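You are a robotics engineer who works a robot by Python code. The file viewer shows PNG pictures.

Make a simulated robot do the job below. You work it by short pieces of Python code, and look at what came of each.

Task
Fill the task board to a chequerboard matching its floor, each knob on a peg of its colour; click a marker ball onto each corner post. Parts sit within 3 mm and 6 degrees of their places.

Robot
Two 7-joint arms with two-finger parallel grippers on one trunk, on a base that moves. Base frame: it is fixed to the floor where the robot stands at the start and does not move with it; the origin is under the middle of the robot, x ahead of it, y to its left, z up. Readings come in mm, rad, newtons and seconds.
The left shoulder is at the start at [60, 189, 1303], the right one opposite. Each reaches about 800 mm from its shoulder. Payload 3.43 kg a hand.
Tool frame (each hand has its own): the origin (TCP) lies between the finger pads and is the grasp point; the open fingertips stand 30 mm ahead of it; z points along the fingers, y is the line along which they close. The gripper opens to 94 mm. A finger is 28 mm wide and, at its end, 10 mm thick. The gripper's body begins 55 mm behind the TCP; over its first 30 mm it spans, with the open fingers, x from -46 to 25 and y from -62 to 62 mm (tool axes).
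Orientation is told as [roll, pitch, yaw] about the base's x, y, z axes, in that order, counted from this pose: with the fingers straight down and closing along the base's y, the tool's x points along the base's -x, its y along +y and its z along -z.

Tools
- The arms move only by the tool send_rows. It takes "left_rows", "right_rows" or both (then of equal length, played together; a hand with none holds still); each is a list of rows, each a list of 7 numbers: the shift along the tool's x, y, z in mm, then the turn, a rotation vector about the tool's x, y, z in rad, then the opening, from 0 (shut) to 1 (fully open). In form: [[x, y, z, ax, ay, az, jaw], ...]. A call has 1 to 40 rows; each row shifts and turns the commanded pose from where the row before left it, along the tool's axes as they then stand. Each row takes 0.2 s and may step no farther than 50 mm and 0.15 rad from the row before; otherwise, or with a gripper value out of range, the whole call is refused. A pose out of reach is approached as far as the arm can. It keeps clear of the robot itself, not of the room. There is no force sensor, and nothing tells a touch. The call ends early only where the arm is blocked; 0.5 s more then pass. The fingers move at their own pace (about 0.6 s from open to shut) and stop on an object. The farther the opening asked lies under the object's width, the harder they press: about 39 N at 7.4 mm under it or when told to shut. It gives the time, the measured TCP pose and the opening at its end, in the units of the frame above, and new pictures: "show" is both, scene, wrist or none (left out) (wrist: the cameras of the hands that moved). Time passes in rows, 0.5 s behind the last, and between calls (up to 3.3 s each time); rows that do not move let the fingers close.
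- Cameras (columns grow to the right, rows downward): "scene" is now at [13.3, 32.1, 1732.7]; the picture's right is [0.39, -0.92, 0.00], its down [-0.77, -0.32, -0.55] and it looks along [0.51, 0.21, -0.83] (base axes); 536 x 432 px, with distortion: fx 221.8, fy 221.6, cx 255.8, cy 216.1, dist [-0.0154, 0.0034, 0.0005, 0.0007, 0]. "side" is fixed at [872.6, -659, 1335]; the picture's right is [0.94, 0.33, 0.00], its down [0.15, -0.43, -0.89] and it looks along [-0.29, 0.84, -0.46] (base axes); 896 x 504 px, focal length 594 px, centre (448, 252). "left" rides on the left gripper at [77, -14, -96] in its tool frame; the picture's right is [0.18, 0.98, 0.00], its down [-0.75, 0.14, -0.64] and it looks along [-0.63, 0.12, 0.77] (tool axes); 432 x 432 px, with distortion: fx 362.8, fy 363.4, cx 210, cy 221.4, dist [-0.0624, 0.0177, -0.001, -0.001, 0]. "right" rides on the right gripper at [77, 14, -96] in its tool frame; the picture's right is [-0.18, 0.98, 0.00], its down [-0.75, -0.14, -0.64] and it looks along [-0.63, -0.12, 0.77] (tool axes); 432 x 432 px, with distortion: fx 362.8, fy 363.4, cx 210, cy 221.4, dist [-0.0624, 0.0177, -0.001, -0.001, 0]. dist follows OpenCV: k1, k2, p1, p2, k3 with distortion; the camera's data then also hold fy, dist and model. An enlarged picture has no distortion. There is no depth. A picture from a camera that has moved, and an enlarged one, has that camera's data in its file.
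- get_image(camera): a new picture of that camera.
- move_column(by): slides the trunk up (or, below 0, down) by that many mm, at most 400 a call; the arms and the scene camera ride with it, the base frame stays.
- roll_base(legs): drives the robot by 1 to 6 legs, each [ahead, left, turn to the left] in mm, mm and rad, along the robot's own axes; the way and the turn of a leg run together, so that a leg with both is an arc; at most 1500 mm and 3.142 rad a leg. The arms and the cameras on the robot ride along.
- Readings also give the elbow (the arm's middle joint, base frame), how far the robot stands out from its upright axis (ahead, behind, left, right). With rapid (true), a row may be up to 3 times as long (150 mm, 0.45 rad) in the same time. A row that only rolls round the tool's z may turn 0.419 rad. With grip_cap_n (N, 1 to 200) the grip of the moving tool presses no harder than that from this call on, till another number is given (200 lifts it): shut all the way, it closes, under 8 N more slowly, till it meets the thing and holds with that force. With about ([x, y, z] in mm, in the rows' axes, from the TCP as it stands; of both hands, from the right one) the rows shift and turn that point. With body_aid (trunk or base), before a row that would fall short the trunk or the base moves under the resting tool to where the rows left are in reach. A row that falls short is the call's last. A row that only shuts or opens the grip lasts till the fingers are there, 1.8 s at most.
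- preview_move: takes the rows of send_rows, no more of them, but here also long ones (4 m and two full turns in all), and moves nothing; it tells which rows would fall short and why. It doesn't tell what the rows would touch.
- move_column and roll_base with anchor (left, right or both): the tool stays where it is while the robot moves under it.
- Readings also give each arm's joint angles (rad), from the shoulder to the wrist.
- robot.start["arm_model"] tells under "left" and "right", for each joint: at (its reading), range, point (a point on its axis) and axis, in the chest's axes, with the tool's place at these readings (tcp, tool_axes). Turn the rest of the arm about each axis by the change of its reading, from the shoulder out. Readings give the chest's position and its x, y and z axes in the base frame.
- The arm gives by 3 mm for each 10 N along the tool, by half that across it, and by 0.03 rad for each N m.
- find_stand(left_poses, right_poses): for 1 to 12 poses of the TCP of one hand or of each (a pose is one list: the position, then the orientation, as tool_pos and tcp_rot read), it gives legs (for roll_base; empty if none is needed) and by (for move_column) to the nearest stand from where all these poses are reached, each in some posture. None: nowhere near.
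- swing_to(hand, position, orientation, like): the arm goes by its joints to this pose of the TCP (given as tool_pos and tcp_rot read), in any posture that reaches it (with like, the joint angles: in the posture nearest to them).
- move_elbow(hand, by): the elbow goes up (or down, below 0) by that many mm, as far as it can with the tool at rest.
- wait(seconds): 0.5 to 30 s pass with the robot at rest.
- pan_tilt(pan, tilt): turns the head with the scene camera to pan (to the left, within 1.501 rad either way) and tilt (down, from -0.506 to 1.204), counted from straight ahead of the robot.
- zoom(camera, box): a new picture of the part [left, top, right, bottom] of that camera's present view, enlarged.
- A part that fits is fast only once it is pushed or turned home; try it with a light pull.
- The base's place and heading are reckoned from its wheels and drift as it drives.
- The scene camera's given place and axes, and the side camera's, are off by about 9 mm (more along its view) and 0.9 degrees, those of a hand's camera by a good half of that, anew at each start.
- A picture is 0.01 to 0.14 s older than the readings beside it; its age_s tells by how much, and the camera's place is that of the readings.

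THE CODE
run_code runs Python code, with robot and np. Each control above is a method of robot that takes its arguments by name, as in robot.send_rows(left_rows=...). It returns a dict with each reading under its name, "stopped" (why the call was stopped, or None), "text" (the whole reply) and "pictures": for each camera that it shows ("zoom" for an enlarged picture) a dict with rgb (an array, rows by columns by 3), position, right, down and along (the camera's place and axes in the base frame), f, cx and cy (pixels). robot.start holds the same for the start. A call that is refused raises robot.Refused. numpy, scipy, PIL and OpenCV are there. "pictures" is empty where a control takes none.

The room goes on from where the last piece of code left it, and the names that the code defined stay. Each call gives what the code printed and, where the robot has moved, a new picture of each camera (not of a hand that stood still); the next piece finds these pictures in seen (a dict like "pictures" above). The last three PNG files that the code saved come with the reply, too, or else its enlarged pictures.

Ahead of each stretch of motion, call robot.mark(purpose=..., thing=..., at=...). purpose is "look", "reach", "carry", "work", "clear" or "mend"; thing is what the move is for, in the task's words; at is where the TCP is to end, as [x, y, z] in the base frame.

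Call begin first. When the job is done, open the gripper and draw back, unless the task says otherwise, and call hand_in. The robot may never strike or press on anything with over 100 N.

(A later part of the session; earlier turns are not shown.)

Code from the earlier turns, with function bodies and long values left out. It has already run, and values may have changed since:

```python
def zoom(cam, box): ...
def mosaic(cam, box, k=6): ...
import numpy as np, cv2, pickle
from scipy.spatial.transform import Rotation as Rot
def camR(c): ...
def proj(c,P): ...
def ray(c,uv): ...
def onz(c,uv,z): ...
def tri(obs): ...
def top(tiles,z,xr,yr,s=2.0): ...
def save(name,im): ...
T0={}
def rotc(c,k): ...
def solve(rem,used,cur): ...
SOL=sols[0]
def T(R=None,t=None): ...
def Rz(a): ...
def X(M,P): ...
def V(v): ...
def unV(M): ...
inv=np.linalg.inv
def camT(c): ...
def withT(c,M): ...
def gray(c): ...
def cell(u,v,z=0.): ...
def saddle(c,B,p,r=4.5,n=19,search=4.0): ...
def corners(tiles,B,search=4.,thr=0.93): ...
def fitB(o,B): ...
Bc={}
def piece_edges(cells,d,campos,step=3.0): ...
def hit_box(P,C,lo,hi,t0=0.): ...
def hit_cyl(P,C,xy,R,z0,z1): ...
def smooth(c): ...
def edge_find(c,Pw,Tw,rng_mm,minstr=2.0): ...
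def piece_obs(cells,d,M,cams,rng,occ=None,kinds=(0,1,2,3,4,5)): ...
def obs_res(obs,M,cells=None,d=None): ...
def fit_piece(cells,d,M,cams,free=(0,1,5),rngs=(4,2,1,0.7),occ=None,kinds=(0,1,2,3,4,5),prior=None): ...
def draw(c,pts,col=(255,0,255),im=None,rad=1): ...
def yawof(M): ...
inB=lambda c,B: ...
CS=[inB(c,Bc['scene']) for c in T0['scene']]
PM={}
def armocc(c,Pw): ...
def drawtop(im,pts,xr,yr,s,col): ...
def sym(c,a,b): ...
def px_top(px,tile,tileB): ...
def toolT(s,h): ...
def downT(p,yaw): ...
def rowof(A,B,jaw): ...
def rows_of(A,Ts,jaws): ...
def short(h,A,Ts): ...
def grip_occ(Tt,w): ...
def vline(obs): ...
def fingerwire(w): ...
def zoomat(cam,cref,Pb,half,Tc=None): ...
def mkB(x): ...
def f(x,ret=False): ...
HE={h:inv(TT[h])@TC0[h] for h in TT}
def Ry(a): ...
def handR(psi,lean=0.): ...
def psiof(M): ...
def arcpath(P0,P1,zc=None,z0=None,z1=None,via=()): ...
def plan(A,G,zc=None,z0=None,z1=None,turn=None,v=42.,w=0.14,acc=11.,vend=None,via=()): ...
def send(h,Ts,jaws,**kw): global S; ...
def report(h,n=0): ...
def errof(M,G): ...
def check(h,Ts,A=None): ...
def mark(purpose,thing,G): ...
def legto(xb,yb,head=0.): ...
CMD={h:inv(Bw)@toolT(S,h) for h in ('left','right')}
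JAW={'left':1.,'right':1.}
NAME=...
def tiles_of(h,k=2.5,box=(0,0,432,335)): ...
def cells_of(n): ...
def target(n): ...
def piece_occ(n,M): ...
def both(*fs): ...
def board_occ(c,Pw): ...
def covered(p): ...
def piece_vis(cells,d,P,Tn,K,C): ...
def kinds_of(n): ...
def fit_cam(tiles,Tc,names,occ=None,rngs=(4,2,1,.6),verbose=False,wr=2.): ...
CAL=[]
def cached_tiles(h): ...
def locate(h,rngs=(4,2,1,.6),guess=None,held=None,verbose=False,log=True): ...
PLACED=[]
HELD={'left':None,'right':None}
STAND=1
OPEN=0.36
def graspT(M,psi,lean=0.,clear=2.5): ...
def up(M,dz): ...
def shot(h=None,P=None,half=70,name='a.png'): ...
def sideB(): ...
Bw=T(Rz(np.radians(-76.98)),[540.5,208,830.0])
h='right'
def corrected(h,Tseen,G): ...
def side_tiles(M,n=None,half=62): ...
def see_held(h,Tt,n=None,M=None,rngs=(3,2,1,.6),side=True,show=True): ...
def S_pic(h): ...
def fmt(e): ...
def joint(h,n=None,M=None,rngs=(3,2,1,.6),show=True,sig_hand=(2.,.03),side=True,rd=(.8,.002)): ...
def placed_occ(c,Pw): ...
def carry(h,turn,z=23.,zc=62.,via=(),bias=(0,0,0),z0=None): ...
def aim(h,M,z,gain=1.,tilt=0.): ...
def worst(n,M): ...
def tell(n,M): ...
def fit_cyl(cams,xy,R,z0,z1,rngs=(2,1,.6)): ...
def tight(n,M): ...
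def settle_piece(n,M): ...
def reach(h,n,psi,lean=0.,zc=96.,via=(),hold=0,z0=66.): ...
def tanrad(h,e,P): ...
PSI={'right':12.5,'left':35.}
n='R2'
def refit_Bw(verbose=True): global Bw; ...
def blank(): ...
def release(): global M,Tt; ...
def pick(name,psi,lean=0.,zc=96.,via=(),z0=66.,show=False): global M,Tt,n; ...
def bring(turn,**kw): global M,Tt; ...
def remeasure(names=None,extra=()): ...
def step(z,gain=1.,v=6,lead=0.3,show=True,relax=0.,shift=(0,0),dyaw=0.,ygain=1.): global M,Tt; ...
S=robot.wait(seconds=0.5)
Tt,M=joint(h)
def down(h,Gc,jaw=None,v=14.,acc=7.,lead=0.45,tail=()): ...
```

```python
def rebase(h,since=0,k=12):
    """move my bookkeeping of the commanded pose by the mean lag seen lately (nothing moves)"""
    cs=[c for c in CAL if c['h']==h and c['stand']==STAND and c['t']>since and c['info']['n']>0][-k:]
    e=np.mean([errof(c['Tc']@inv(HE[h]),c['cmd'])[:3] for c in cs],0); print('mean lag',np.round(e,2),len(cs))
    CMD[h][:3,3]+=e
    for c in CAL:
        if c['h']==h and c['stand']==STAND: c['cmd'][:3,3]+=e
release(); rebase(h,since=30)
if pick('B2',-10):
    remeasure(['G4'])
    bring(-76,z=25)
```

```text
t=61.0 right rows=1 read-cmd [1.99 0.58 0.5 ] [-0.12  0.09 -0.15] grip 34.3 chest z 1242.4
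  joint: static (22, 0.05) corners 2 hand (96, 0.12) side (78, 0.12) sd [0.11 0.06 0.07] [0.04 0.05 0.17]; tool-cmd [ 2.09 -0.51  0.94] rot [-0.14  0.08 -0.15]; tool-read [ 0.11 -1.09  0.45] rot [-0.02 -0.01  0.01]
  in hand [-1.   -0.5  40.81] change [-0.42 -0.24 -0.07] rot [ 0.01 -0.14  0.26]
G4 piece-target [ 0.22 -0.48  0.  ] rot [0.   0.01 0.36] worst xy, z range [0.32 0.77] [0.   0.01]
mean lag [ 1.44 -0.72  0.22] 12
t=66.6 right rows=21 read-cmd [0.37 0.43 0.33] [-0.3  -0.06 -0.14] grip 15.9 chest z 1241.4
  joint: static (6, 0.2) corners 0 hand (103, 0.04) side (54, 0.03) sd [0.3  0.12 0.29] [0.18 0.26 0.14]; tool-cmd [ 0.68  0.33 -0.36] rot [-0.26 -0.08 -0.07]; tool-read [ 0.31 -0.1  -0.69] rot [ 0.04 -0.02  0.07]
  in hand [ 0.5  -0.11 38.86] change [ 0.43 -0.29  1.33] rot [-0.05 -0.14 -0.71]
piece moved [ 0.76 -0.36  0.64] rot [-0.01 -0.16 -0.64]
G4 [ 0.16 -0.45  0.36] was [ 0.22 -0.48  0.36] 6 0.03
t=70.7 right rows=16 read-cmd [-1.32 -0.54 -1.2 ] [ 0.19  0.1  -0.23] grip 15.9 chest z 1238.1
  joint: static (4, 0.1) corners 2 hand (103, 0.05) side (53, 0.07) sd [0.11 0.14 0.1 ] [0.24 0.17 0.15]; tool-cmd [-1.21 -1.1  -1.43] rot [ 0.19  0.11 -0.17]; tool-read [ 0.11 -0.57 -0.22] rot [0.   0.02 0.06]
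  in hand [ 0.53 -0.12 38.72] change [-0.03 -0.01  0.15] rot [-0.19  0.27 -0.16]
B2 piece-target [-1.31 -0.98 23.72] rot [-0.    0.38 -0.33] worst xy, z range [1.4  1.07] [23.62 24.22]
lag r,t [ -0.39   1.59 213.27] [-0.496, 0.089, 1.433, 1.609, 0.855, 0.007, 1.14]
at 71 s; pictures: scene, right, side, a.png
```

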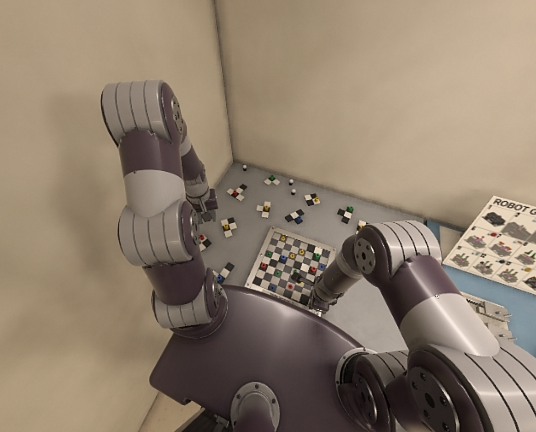

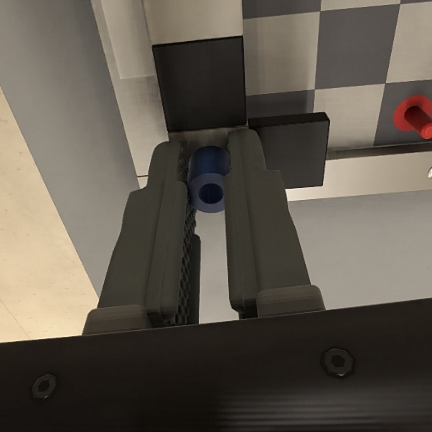

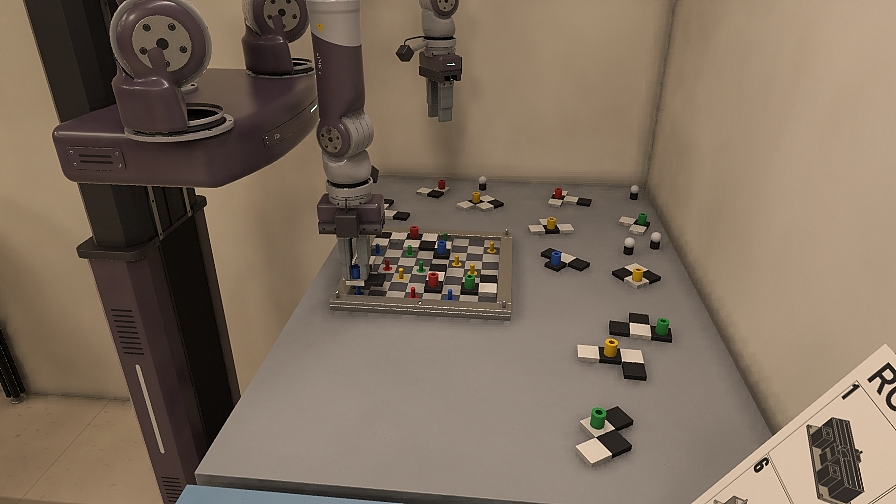

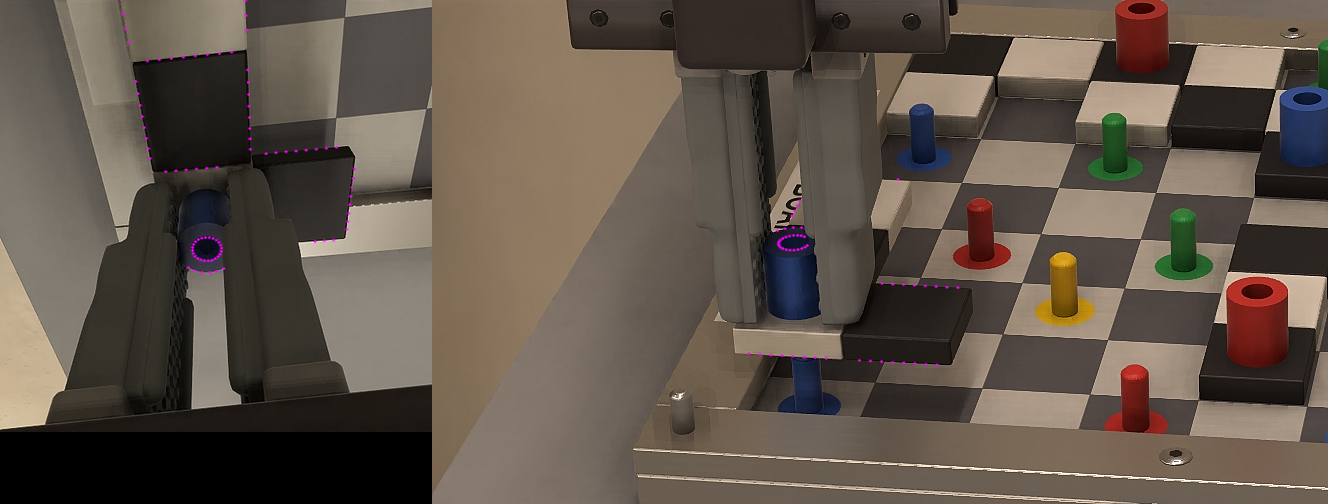

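```python
step(11,gain=1.,relax=0.5,v=4,lead=0.15)
```

```text
t=72.0 right rows=5 read-cmd [-0.03  0.11 -0.78] [ 0.02  0.08 -0.05] grip 15.9 chest z 1238.1
  joint: static (4, 0.05) corners 2 hand (103, 0.09) side (55, 0.1) sd [0.1  0.13 0.1 ] [0.17 0.14 0.12]; tool-cmd [-0.49  0.23 -1.34] rot [ 0.02  0.11 -0.03]; tool-read [-0.46  0.12 -0.56] rot [0.01 0.03 0.02]
  in hand [ 0.57 -0.14 38.7 ] change [-0.03 -0.03  0.01] rot [-0.02  0.02  0.05]
B2 piece-target [ 0.08  0.64 11.1 ] rot [-0.19  0.4   0.19] worst xy, z range [0.13 0.69] [10.84 11.67]
   cmd move r,t [  0.05  -0.83 214.15] done r,t [ 0.78 -1.99] lag r,t [0.43 0.33] [-0.485, 0.117, 1.484, 1.534, 0.846, 0.007, 1.127]
at 72 s; pictures: scene, right, side, a.png
```

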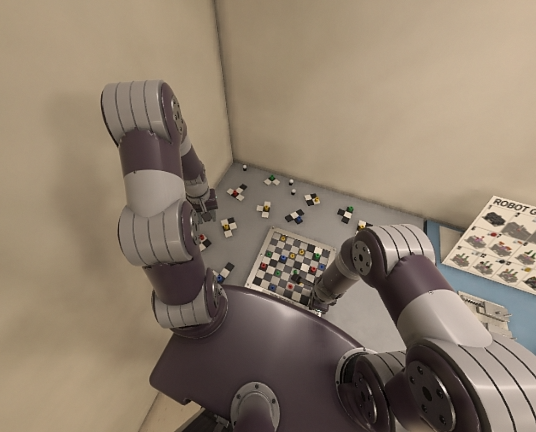

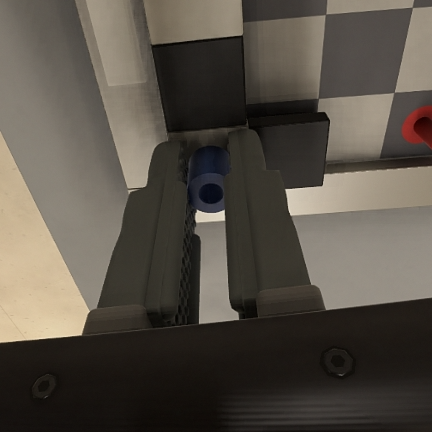

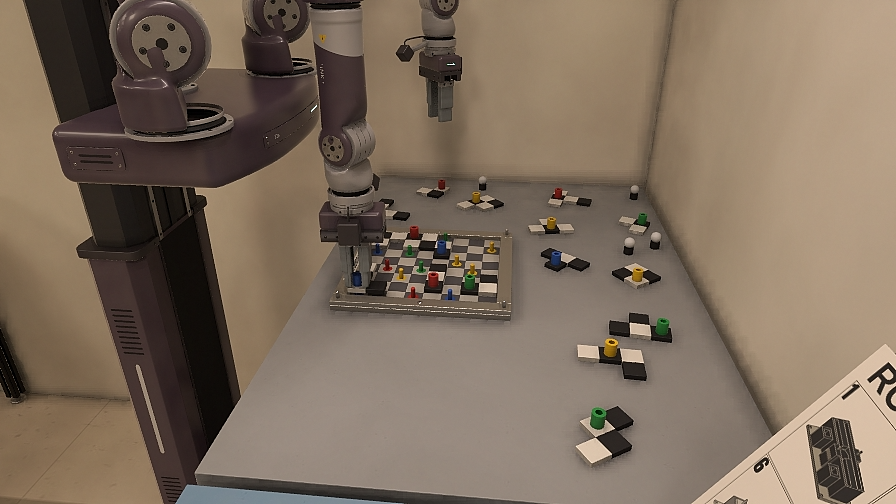

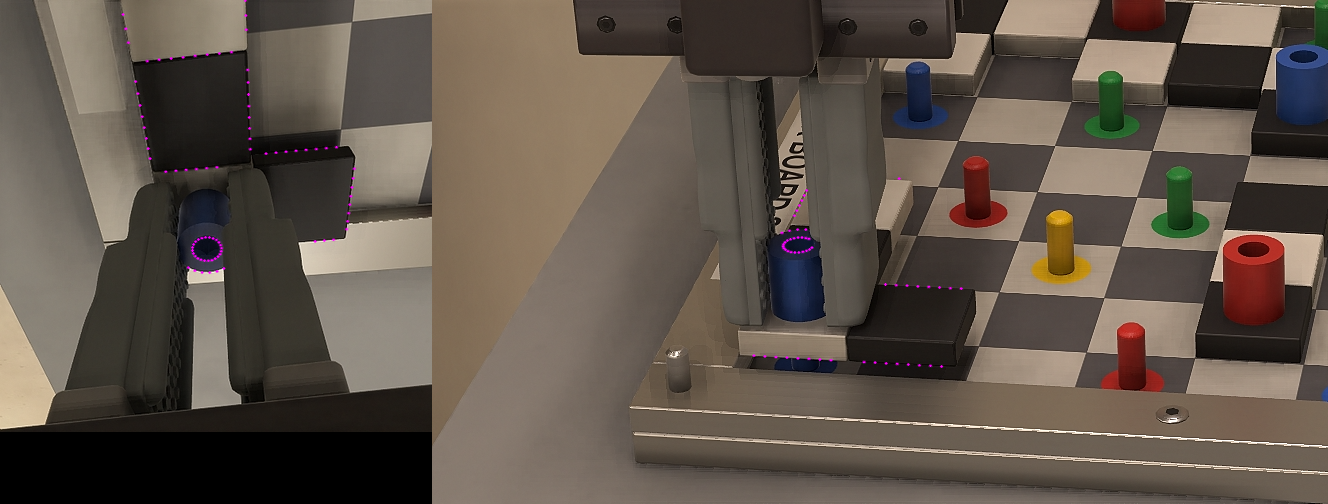

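```python
step(0.2,gain=1.1,v=4,lead=0.2,shift=(0.1,-0.1))
```

```text
t=72.9 right rows=4 read-cmd [-1.1   0.86 -0.08] [0.02 0.08 0.15] grip 15.9 chest z 1238.1
  joint: static (4, 0.09) corners 2 hand (76, 0.11) side (33, 0.08) sd [0.08 0.1  0.1 ] [0.12 0.11 0.1 ]; tool-cmd [-0.6   0.04 -0.66] rot [0.02 0.07 0.16]; tool-read [ 0.49 -0.82 -0.58] rot [ 0.01 -0.02  0.01]
  in hand [ 0.57 -0.13 38.71] change [-0.  0. -0.] rot [-0. -0. -0.]
B2 piece-target [ 0.02 -0.36  0.88] rot [-0.19  0.35  0.18] worst xy, z range [0.12 0.59] [0.63 1.39]
   cmd move r,t [ -0.73   0.37 213.16] done r,t [-0.85  0.53] lag r,t [0.32 0.51] [-0.489, 0.127, 1.534, 1.471, 0.85, 0.005, 1.129]
at 73 s; pictures: scene, right, side, a.png
```

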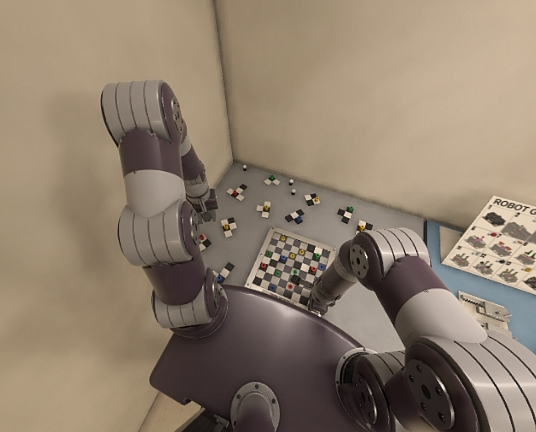

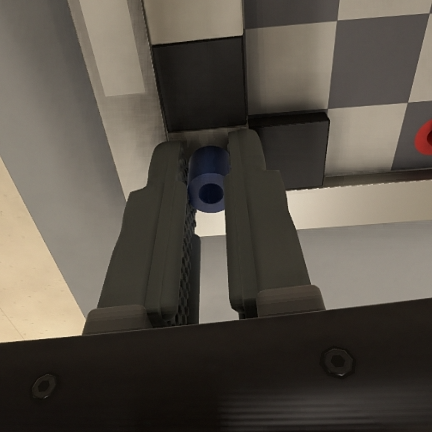

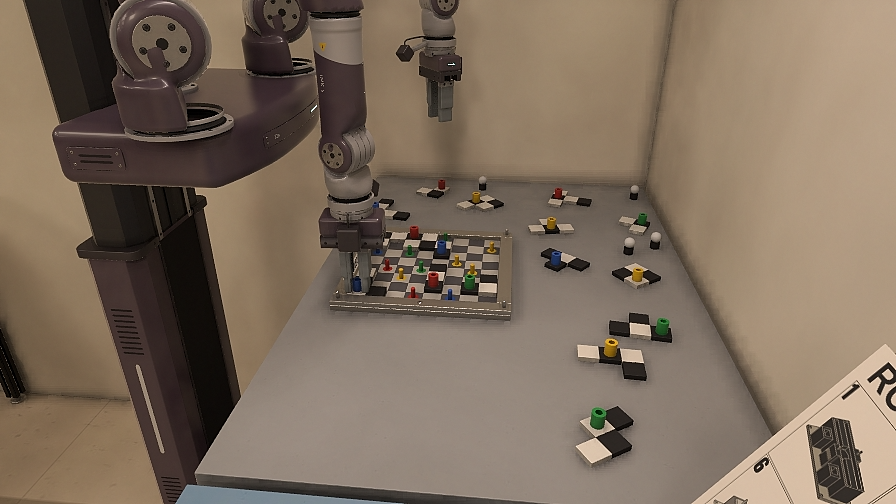

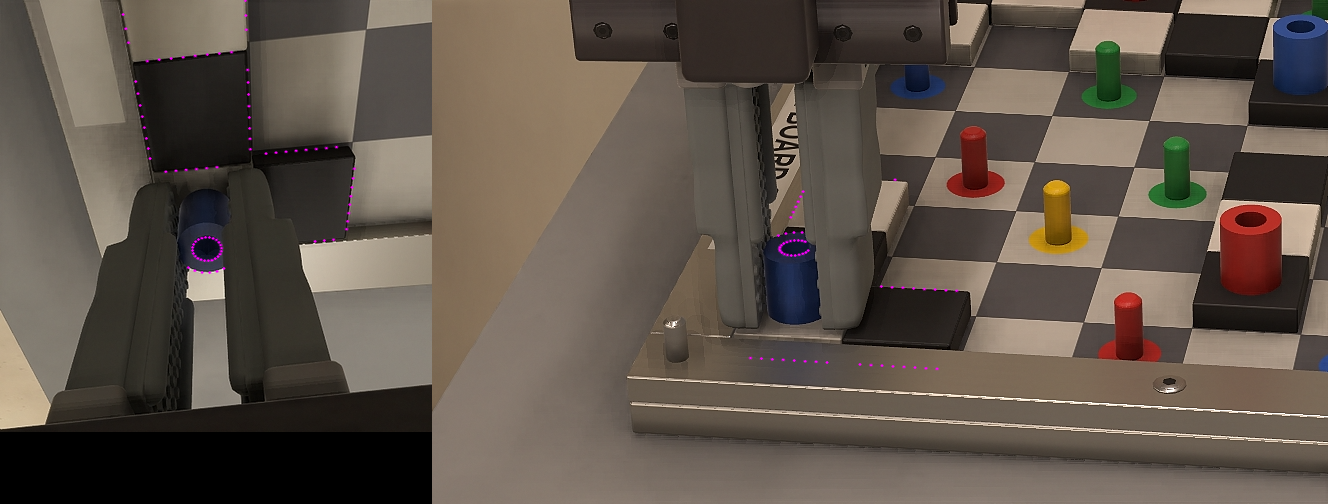

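```python
def release(dz=0.):
    global Tt,M
    mark('clear',NAME[n],up(CMD[h],35))
    if dz>0.3: G_=up(CMD[h],-dz); send(h,[G_,G_],[0,OPEN])
    else: send(h,[CMD[h]],OPEN)
    Tt,M=joint(h,sig_hand=(3,.05),show=False,flat=0.1); tell(n,M); settle_piece(n,M); HELD[h]=None
release(0.8)
G=T(handR(100),[355,160,125.])
Ts,u=plan(CMD[h],G,zc=125,z0=66,turn=100-PSI[h])
if check(h,Ts):
    mark('reach',NAME['G3'],G); send(h,Ts,OPEN); PSI[h]=100
# scene camera's pose in the board frame, from the free chequer corners and the pieces
def scene_tiles():
    c=inB(robot.get_image(camera='scene')['pictures']['scene'],Bc['scene'])
    Tc=inv(Bw)@camT(zoom('scene',[0,0,100,80]))@DSC
    ref=withT(S_pic('scene'),Tc); tl=[zoomat('scene',ref,np.array([x,y,0.]),60) for x in(-70,70) for y in(-70,70)]
    Tc,info=fit_cam(tl,Tc,PLACED,None,rngs=(4,2,1,.6)); print('scene',info)
    return [withT(c,Tc) for c in tl]
DSC=inv(camT(T0['scene'][0]))@T(Rz(np.radians(-76.96)),[542.09,207.17,830.06])@camT(CS[0])
st=scene_tiles(); remeasure(extra=st)
save('a.png',zoomat('side',sideB(),np.array([0,0,5.]),75)['rgb']); save('b.png',np.rot90(top(st,7.4,(-145,145),(-145,145),s=3),-1))
```

```text
t=73.6 right rows=2 read-cmd [-1.19  0.47 -0.78] [-0.09  0.02  0.15] grip 33.6 chest z 1238.1
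  joint: static (4, 0.04) corners 2 hand (104, 0.07) side (60, 0.08) sd [0.07 0.11 0.06] [0.04 0.04 0.17]; tool-cmd [-1.08 -0.19 -1.01] rot [-0.05  0.01  0.13]; tool-read [ 0.11 -0.66 -0.23] rot [ 0.04 -0.01 -0.02]
  in hand [ 0.27  0.03 38.4 ] change [0.29 0.19 0.31] rot [ 0.27 -0.29  0.01]
B2 piece-target [-0.13 -0.45  0.03] rot [-0.    0.    0.16] worst xy, z range [0.25 0.66] [0.03 0.04]
t=80.4 right rows=28 read-cmd [-0.99 -1.72  0.26] [-0.11  0.27 -0.13] grip 33.6 chest z 1235.6
scene {'n': 894, 'nc': 63, 'med': 0.124}
R3 [ 0.12 -0.48  0.1 ] was [ 0.07 -0.47 -0.07] 374 0.12
R2 [ 0.11 -0.51  0.03] was [ 0.04 -0.48  0.06] 506 0.11
B3 [-0.5  -0.39  0.03] was [-0.47 -0.38  0.  ] 462 0.08
G4 [ 0.22 -0.54  0.32] was [ 0.22 -0.48  0.36] 244 0.11
B2 [-0.18 -0.48  0.17] was [-0.13 -0.45  0.16] 246 0.1
at 80 s; pictures: scene, right, side, a.png, b.png
```

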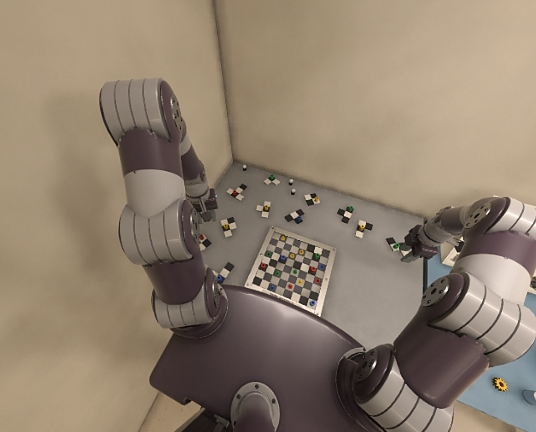

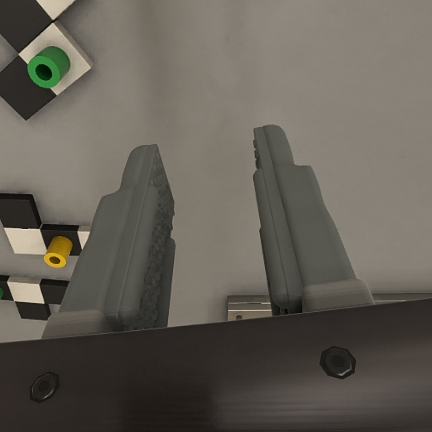

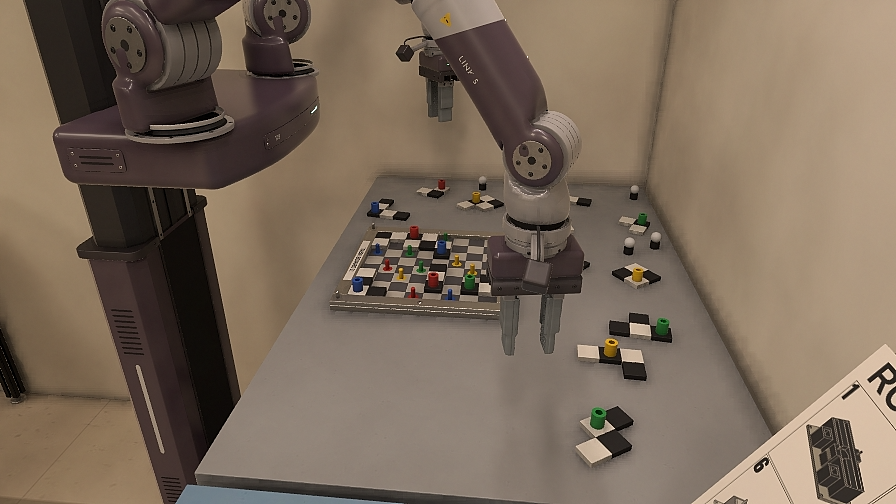

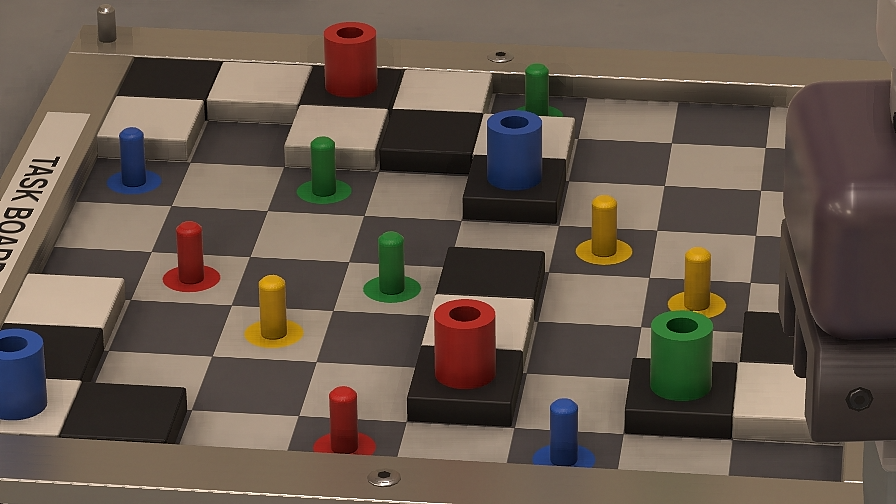

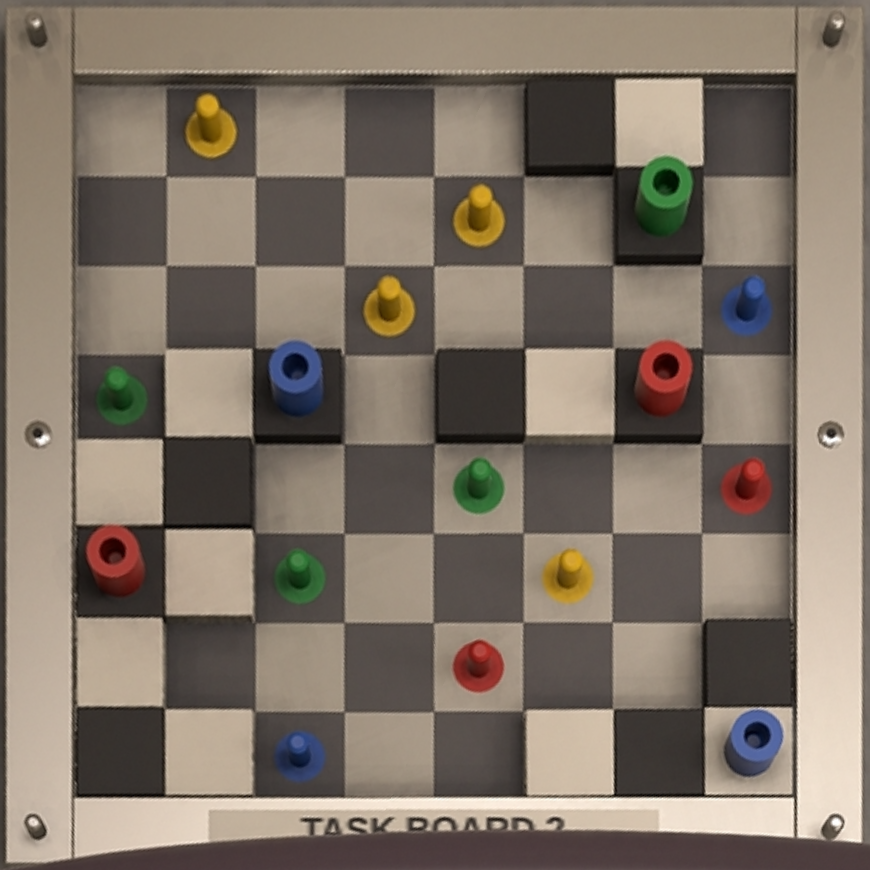

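```python
o=corners([zoomat('side',sideB(),np.array([0,0,0.]),75)],np.eye(4),search=2,thr=0.93); Bx,e=fitB(o,np.eye(4)); print('board check',len(o),np.round(unV(Bx),4),round(e,3))
refit_Bw()
h='left'; n='R4'; print('left cmd vs read',fmt(errof(inv(Bw)@toolT(S,h),CMD[h])))
G=graspT(PM[n],35); Ts,u=plan(CMD[h],up(G,27),zc=G[2,3]+70)
if check(h,Ts):
    mark('reach',NAME[n],G); send(h,Ts,OPEN)
    Tt=locate(h)
    c=zoomat('side',sideB(),X(Tt,[0,0,25]),50); save('a.png',draw(c,X(Tt,fingerwire(S[h+'_grip_width']+2)),rad=.8))
```

```text
board check 18 [ 0.0068  0.0329 -0.0465 -0.0001  0.0001  0.    ] 0.008
Bw change [-0.1   0.09  0.17] -0.025 24
left cmd vs read [ 1.08  0.67 -0.  ] rot [-0. -0.  0.]
t=82.3 left rows=8 read-cmd [1.11 0.44 0.36] [-0.    0.    0.03] grip 34.4 chest z 1241.8
left seen-cmd [-0.19  1.07  0.81] [ 0.09 -0.4  -0.03] seen-read [-1.3   0.63  0.45] [ 0.09 -0.4  -0.06] {'n': 152, 'nc': 0, 'med': 0.067}
at 82 s; pictures: scene, left, side, a.png
```

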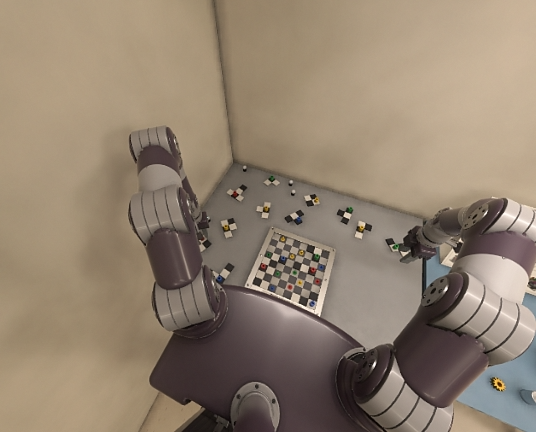

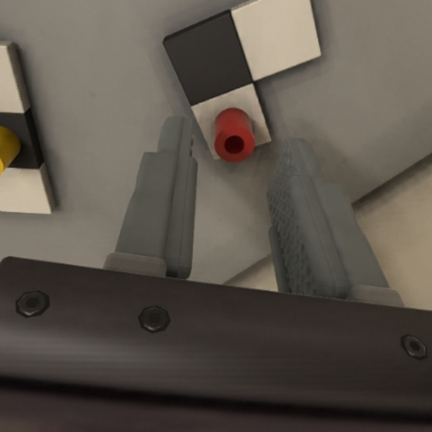

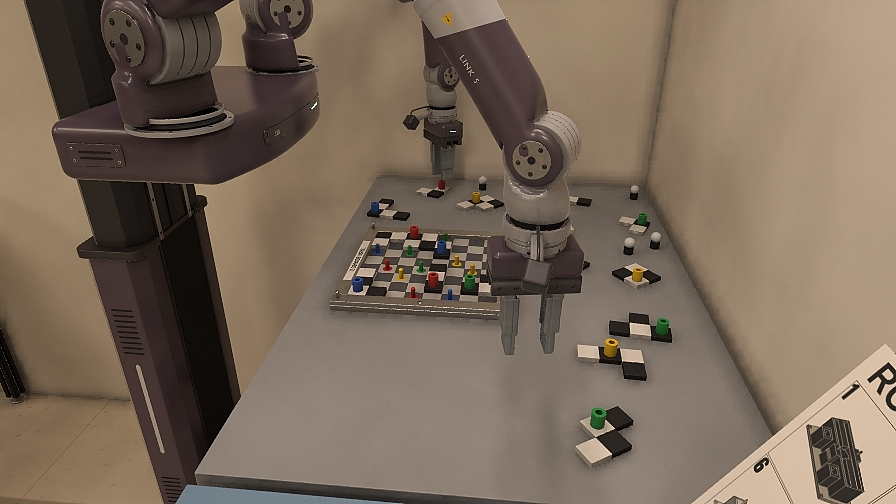

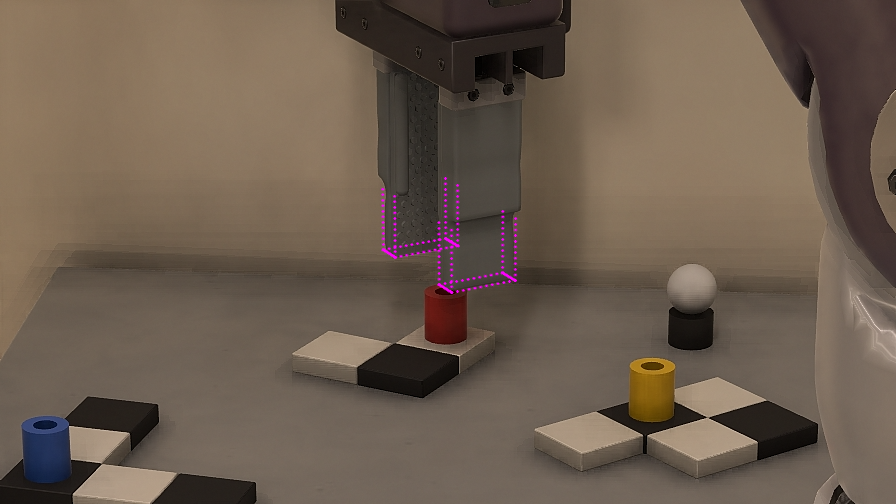

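```python
down(h,G,tail=[0])
Tt,M=joint(h,n,PM[n],sig_hand=(3,.05),rngs=(5,3,2,1,.6),show=False); print('piece moved',fmt(errof(M,PM[n])))
bring(-67,z=25)
```

```text
t=84.5 left rows=5 read-cmd [ 0.08 -0.03  2.16] [-0.22 -0.08  0.15] grip 15.3 chest z 1241.8
  joint: static (19, 0.04) corners 0 hand (63, 0.04) side (66, 0.05) sd [0.27 0.2  0.16] [0.17 0.23 0.24]; tool-cmd [0.05 0.42 1.61] rot [-0.22 -0.08  0.16]; tool-read [-0.03  0.45 -0.55] rot [-0.    0.01  0.01]
  in hand [ 0.09 -0.36 41.32] change [ 0.48 -0.06  0.7 ] rot [-0.09 -0.14 -0.  ]
piece moved [0.45 0.39 0.15] rot [-0.09 -0.14  0.01]
t=88.9 left rows=17 read-cmd [ 1.69  2.19 -0.63] [0.08 0.21 0.21] grip 15.3 chest z 1246.5
  joint: static (110, 0.1) corners 4 hand (57, 0.04) side (46, 0.03) sd [0.08 0.14 0.12] [0.24 0.24 0.19]; tool-cmd [1.34 2.86 0.03] rot [0.01 0.19 0.15]; tool-read [-0.35  0.67  0.65] rot [-0.07 -0.02 -0.06]
  in hand [ 0.11 -0.38 41.26] change [ 0.01 -0.02  0.06] rot [-0.12  0.05 -0.23]
R4 piece-target [ 1.21  2.85 25.09] rot [-0.11  0.23 -0.08] worst xy, z range [1.23 2.91] [25.   25.35]
lag r,t [  3.05   0.81 288.73] [-0.707, 0.773, 0.496, 1.943, 0.093, -0.07, 0.054]
at 89 s; pictures: scene, left, side, a.png
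```

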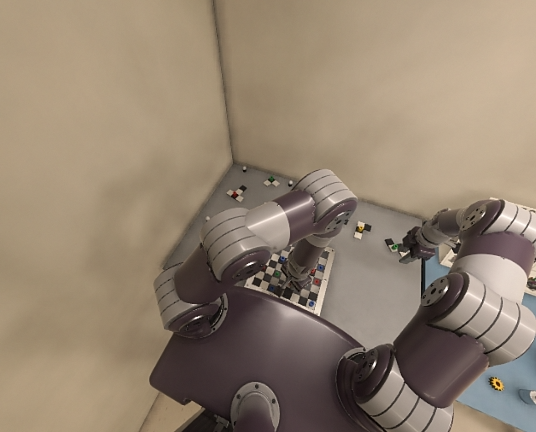

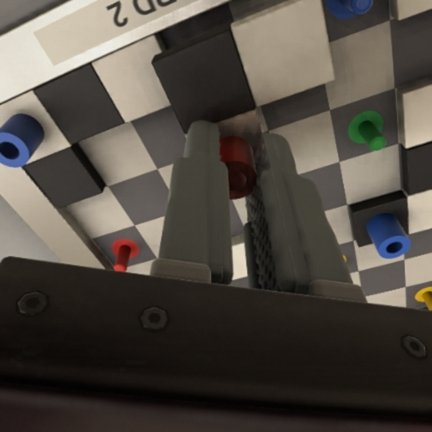

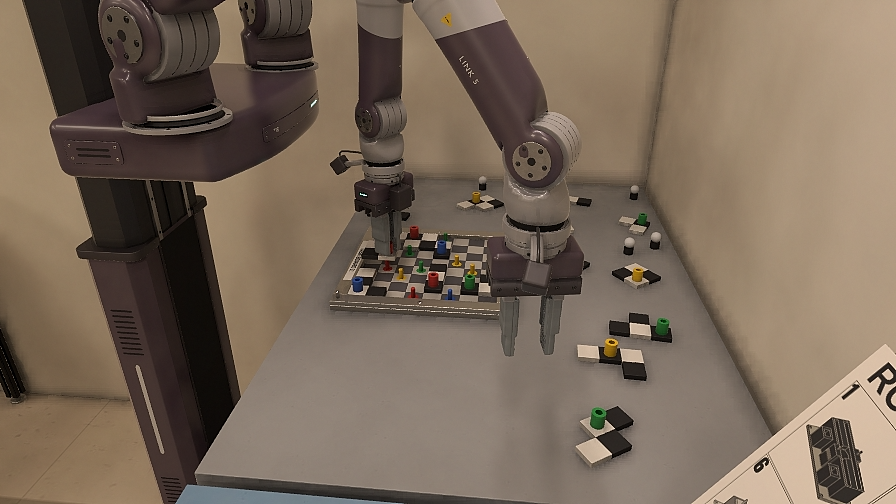

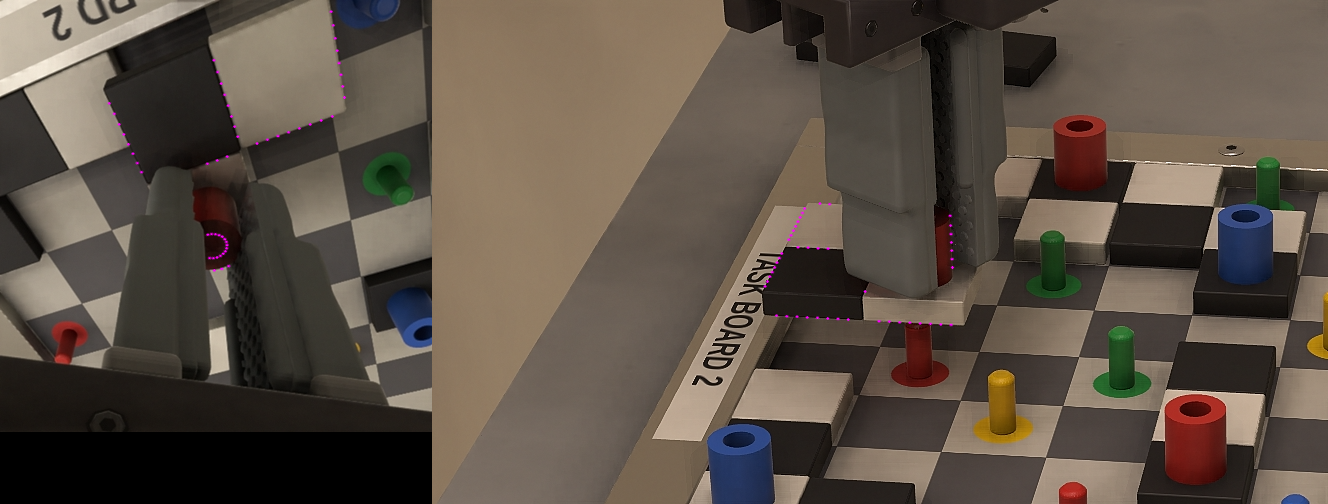

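```python
step(11,gain=1.,relax=0.4,v=4,lead=0.15,shift=(0,-0.2))
```

```text
t=90.2 left rows=5 read-cmd [ 0.64  1.93 -0.54] [0.07 0.08 0.13] grip 15.3 chest z 1246.5
  joint: static (85, 0.1) corners 4 hand (63, 0.04) side (46, 0.06) sd [0.07 0.09 0.09] [0.15 0.14 0.12]; tool-cmd [-0.07  2.29 -0.56] rot [0.06 0.08 0.05]; tool-read [-0.71  0.36 -0.02] rot [-0.01 -0.01 -0.08]
  in hand [ 0.09 -0.38 41.26] change [0.01 0.02 0.  ] rot [-0.03  0.   -0.04]
R4 piece-target [-0.78  0.42 10.42] rot [-0.09  0.12 -0.14] worst xy, z range [0.89 0.53] [10.36 10.59]
   cmd move r,t [ -1.9   -0.7  285.26] done r,t [-3.14 -0.03] lag r,t [1.71 1.52] [-0.705, 0.81, 0.52, 1.911, 0.059, -0.101, 0.087]
at 90 s; pictures: scene, left, side, a.png
```

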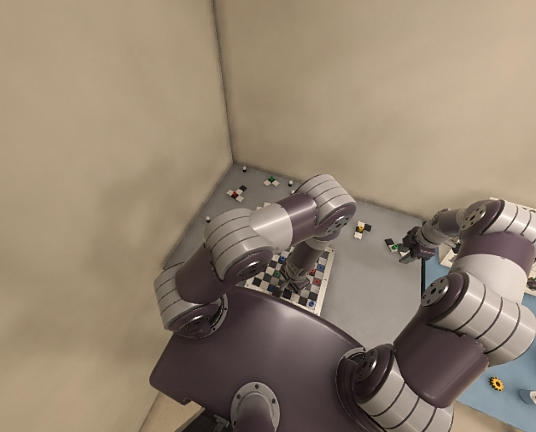

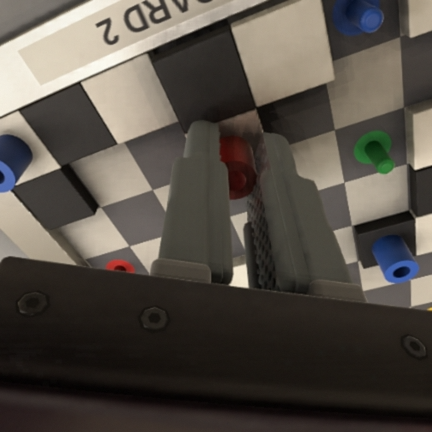

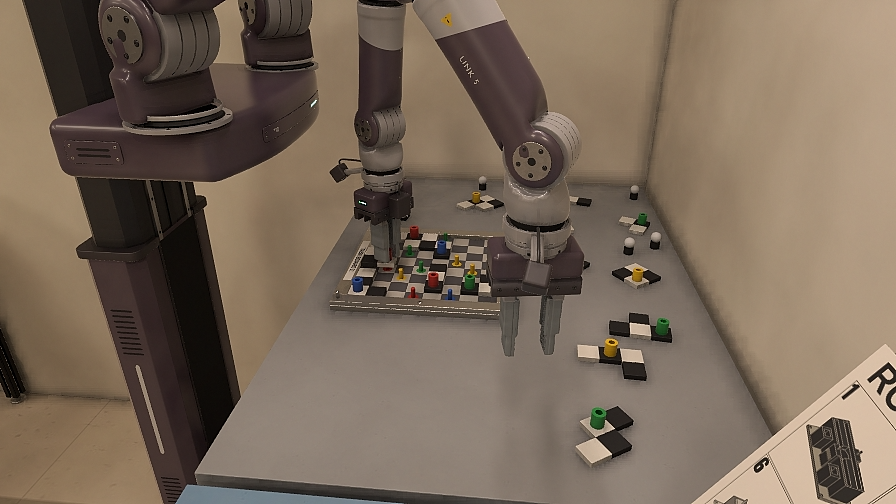

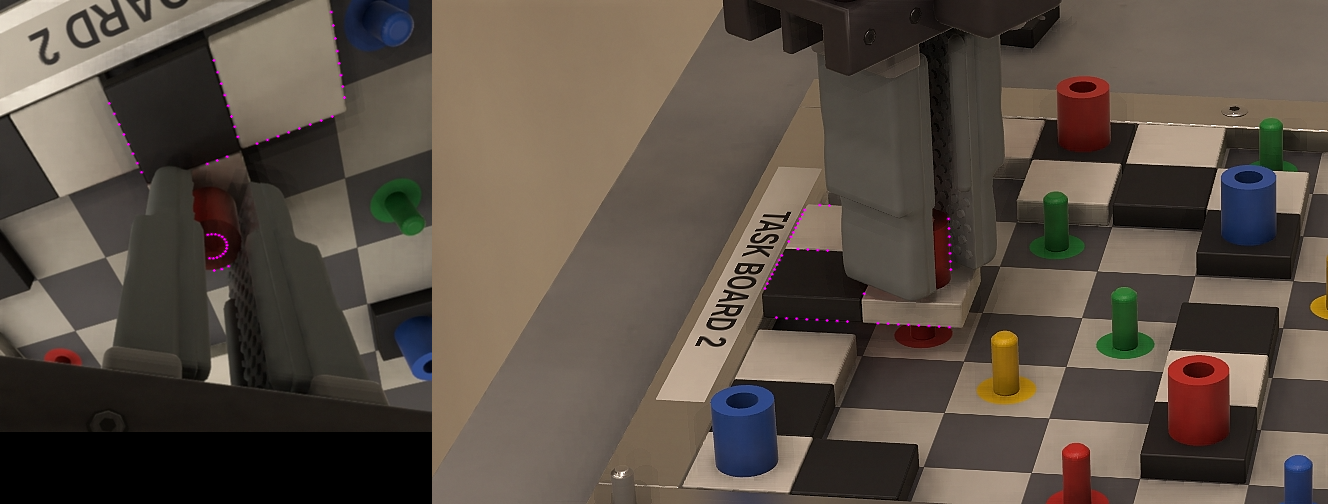

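```python
step(0.2,gain=1.1,v=4,lead=0.2,shift=(0,-0.25))
```

```text
t=91.3 left rows=4 read-cmd [ 0.3   2.24 -0.92] [ 0.21  0.2  -0.01] grip 15.3 chest z 1246.6
  joint: static (50, 0.03) corners 2 hand (50, 0.05) side (22, 0.27) sd [0.1  0.09 0.11] [0.1  0.1  0.06]; tool-cmd [-0.17  2.17 -0.97] rot [0.22 0.25 0.03]; tool-read [-0.46 -0.07 -0.05] rot [0.01 0.05 0.05]
  in hand [ 0.09 -0.38 41.26] change [ 0. -0. -0.] rot [-0.    0.   -0.01]
R4 piece-target [-0.14 -0.32 -0.22] rot [ 0.07  0.3  -0.02] worst xy, z range [0.15 0.32] [-0.35 -0.  ]
   cmd move r,t [ -0.01  -1.13 284.84] done r,t [-0.15 -0.97] lag r,t [1.55 1.53] [-0.71, 0.841, 0.531, 1.887, 0.056, -0.119, 0.096]
at 91 s; pictures: scene, left, side, a.png
```

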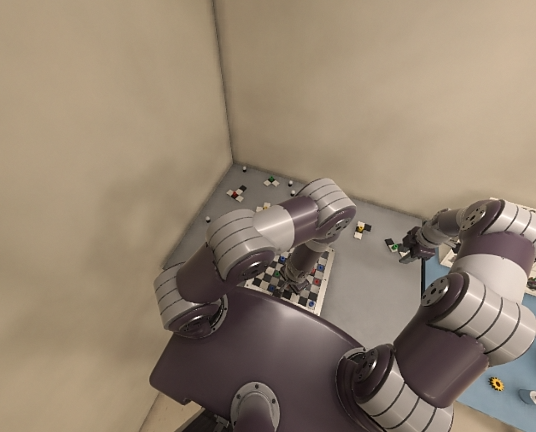

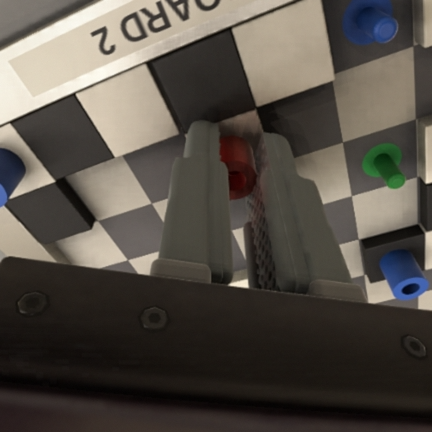

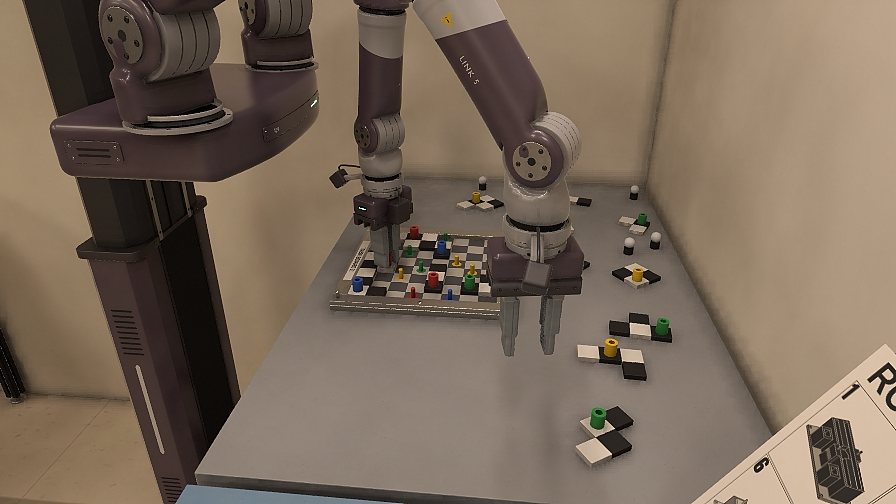

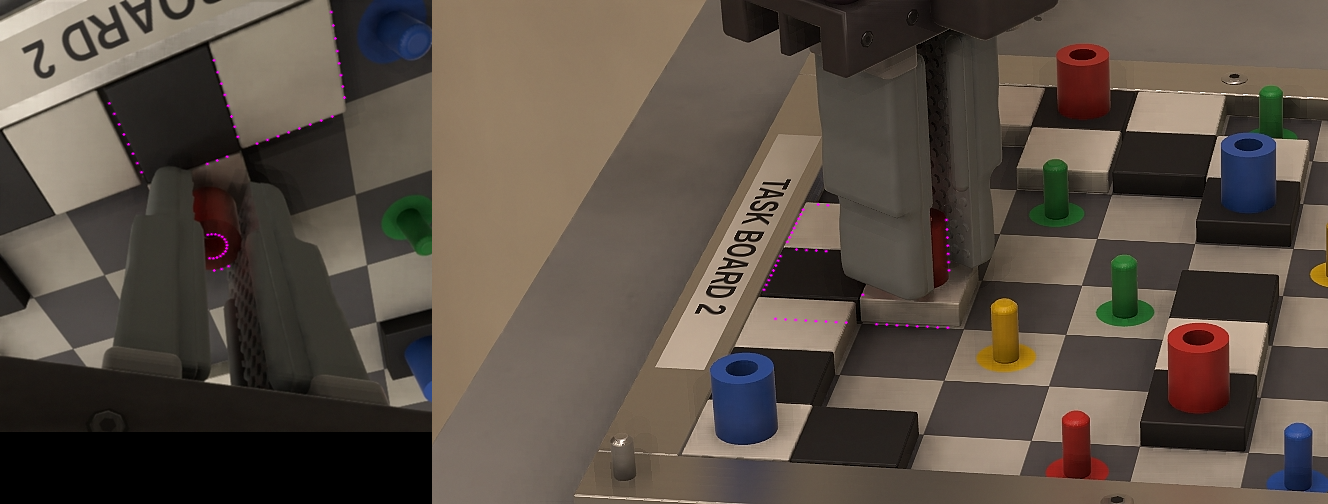

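```python
lib15 = r'''
def gaps(n,M,future=True,g=0.5):
    """clearances of piece n at M to its neighbours and the frame"""
    own=SOL[n][2]; who={c:k for k in SOL for c in SOL[k][2]}; dM=M@inv(target(n)); out=[]
    for (u,v) in own:
        for d in((1,0),(-1,0),(0,1),(0,-1)):
            c=(u+d[0],v+d[1])
            if c in own: continue
            k=who.get(c); nn=np.array([*d,0.]); tn=np.array([-d[1],d[0],0.])
            for s in(-14,14):
                p=cell(u,v)+15*nn+s*tn; mine=(X(dM,p)-p)@nn
                if k is None: out.append(('frame',g+0.5-mine))
                elif k in PLACED: out.append((k,2*g-mine+(X(PM[k]@inv(target(k)),p)-p)@nn))
                elif future: out.append(('later',2*g+0.35-mine+np.array([0,-0.2,0])@nn))
    return out
def best(n):
    from scipy.optimize import minimize
    def mk(x): return T(None,[x[0],x[1],0])@target(n)@T(Rz(np.radians(x[2])))
    f=lambda x: np.sum(np.exp(-5*np.array([v for k,v in gaps(n,mk(x))])))+2*np.exp(-5*(1.0-np.hypot(x[0],x[1])))
    r=minimize(lambda x:np.log(f(x)),np.array([0.01,0,0]),method='Nelder-Mead'); return r.x,mingaps(n,mk(r.x))
def mingaps(n,M):
    o={}
    for k,v in gaps(n,M,False): o[k]=round(min(o.get(k,9),float(v)),2)
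    return o
def tell(n,M): print(n,'piece-target',fmt(errof(M,target(n))),'z range',worst(n,M)[1],'gaps',mingaps(n,M) if abs(M[2,3])<40 else '')
def stepb(z,**kw):
    x,_=best(n); step(z,shift=x[:2],dyaw=x[2],**kw)
'''
open('lib15.py','w').write(lib15); exec(lib15)
release(); rebase(h,since=80)
if pick('B1',-75):
    remeasure(['R4'])
    bring(-52,z=25); print('best',best(n))
```

```text
t=91.9 left rows=1 read-cmd [-0.38  0.65 -1.22] [ 0.14  0.31 -0.01] grip 34.3 chest z 1246.5
  joint: static (45, 0.04) corners 2 hand (91, 0.07) side (34, 0.12) sd [0.08 0.1  0.07] [0.05 0.05 0.16]; tool-cmd [-0.63  1.52 -1.52] rot [0.08 0.29 0.01]; tool-read [-0.25  0.87 -0.3 ] rot [-0.07 -0.02  0.03]
  in hand [-0.77 -0.41 40.49] change [0.48 0.72 0.77] rot [ 0.07 -0.34 -0.14]
R4 piece-target [-0.15 -0.36  0.01] rot [-0.    0.   -0.18] z range [0.   0.01] gaps {'B2': 0.98, 'frame': 0.59}
mean lag [ 0.06  1.72 -0.1 ] 6
t=95.9 left rows=17 read-cmd [-0.61  0.88  1.06] [-0.21  0.12  0.25] grip 15.5 chest z 1246.3
  joint: static (18, 0.01) corners 0 hand (77, 0.09) side (26, 0.08) sd [0.22 0.2  0.18] [0.35 0.31 0.17]; tool-cmd [-0.38  0.71  1.21] rot [-0.23  0.13  0.23]; tool-read [ 0.23 -0.16  0.14] rot [-0.02  0.01 -0.03]
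  in hand [-0.42  0.17 41.35] change [-0.34  1.   -0.43] rot [0.55 0.5  0.66]
piece moved [-0.11  0.82 -0.29] rot [0.53 0.51 0.63]
R4 [-0.24 -0.44 -0.34] was [-0.15 -0.36 -0.18] 81 0.09
t=99.4 left rows=15 read-cmd [-0.53 -0.87 -0.25] [0.13 0.12 0.38] grip 15.5 chest z 1246.6
  joint: static (23, 0.05) corners 5 hand (77, 0.07) side (57, 0.04) sd [0.08 0.13 0.1 ] [0.1  0.18 0.11]; tool-cmd [ 0.07 -0.55  0.5 ] rot [0.11 0.14 0.22]; tool-read [0.6  0.32 0.75] rot [-0.02  0.03 -0.16]
  in hand [-0.16 -0.27 40.77] change [-0.46 -0.19  0.58] rot [-0.53  0.03 -0.33]
B1 piece-target [-0.49 -0.65 26.08] rot [-0.41  0.18 -0.11] z range [25.62 26.24] gaps {'R4': 0.49, 'R3': 0.24, 'frame': 0.32}
lag r,t [ -0.42  -0.36 224.91] [-0.586, 0.639, 0.719, 2.019, 0.005, -0.223, -1.646]
best (array([-0.06268905, -0.12310391,  0.07817653]), {'R4': 0.54, 'R3': 0.71, 'frame': 0.86})
at 99 s; pictures: scene, left, side, a.png
```

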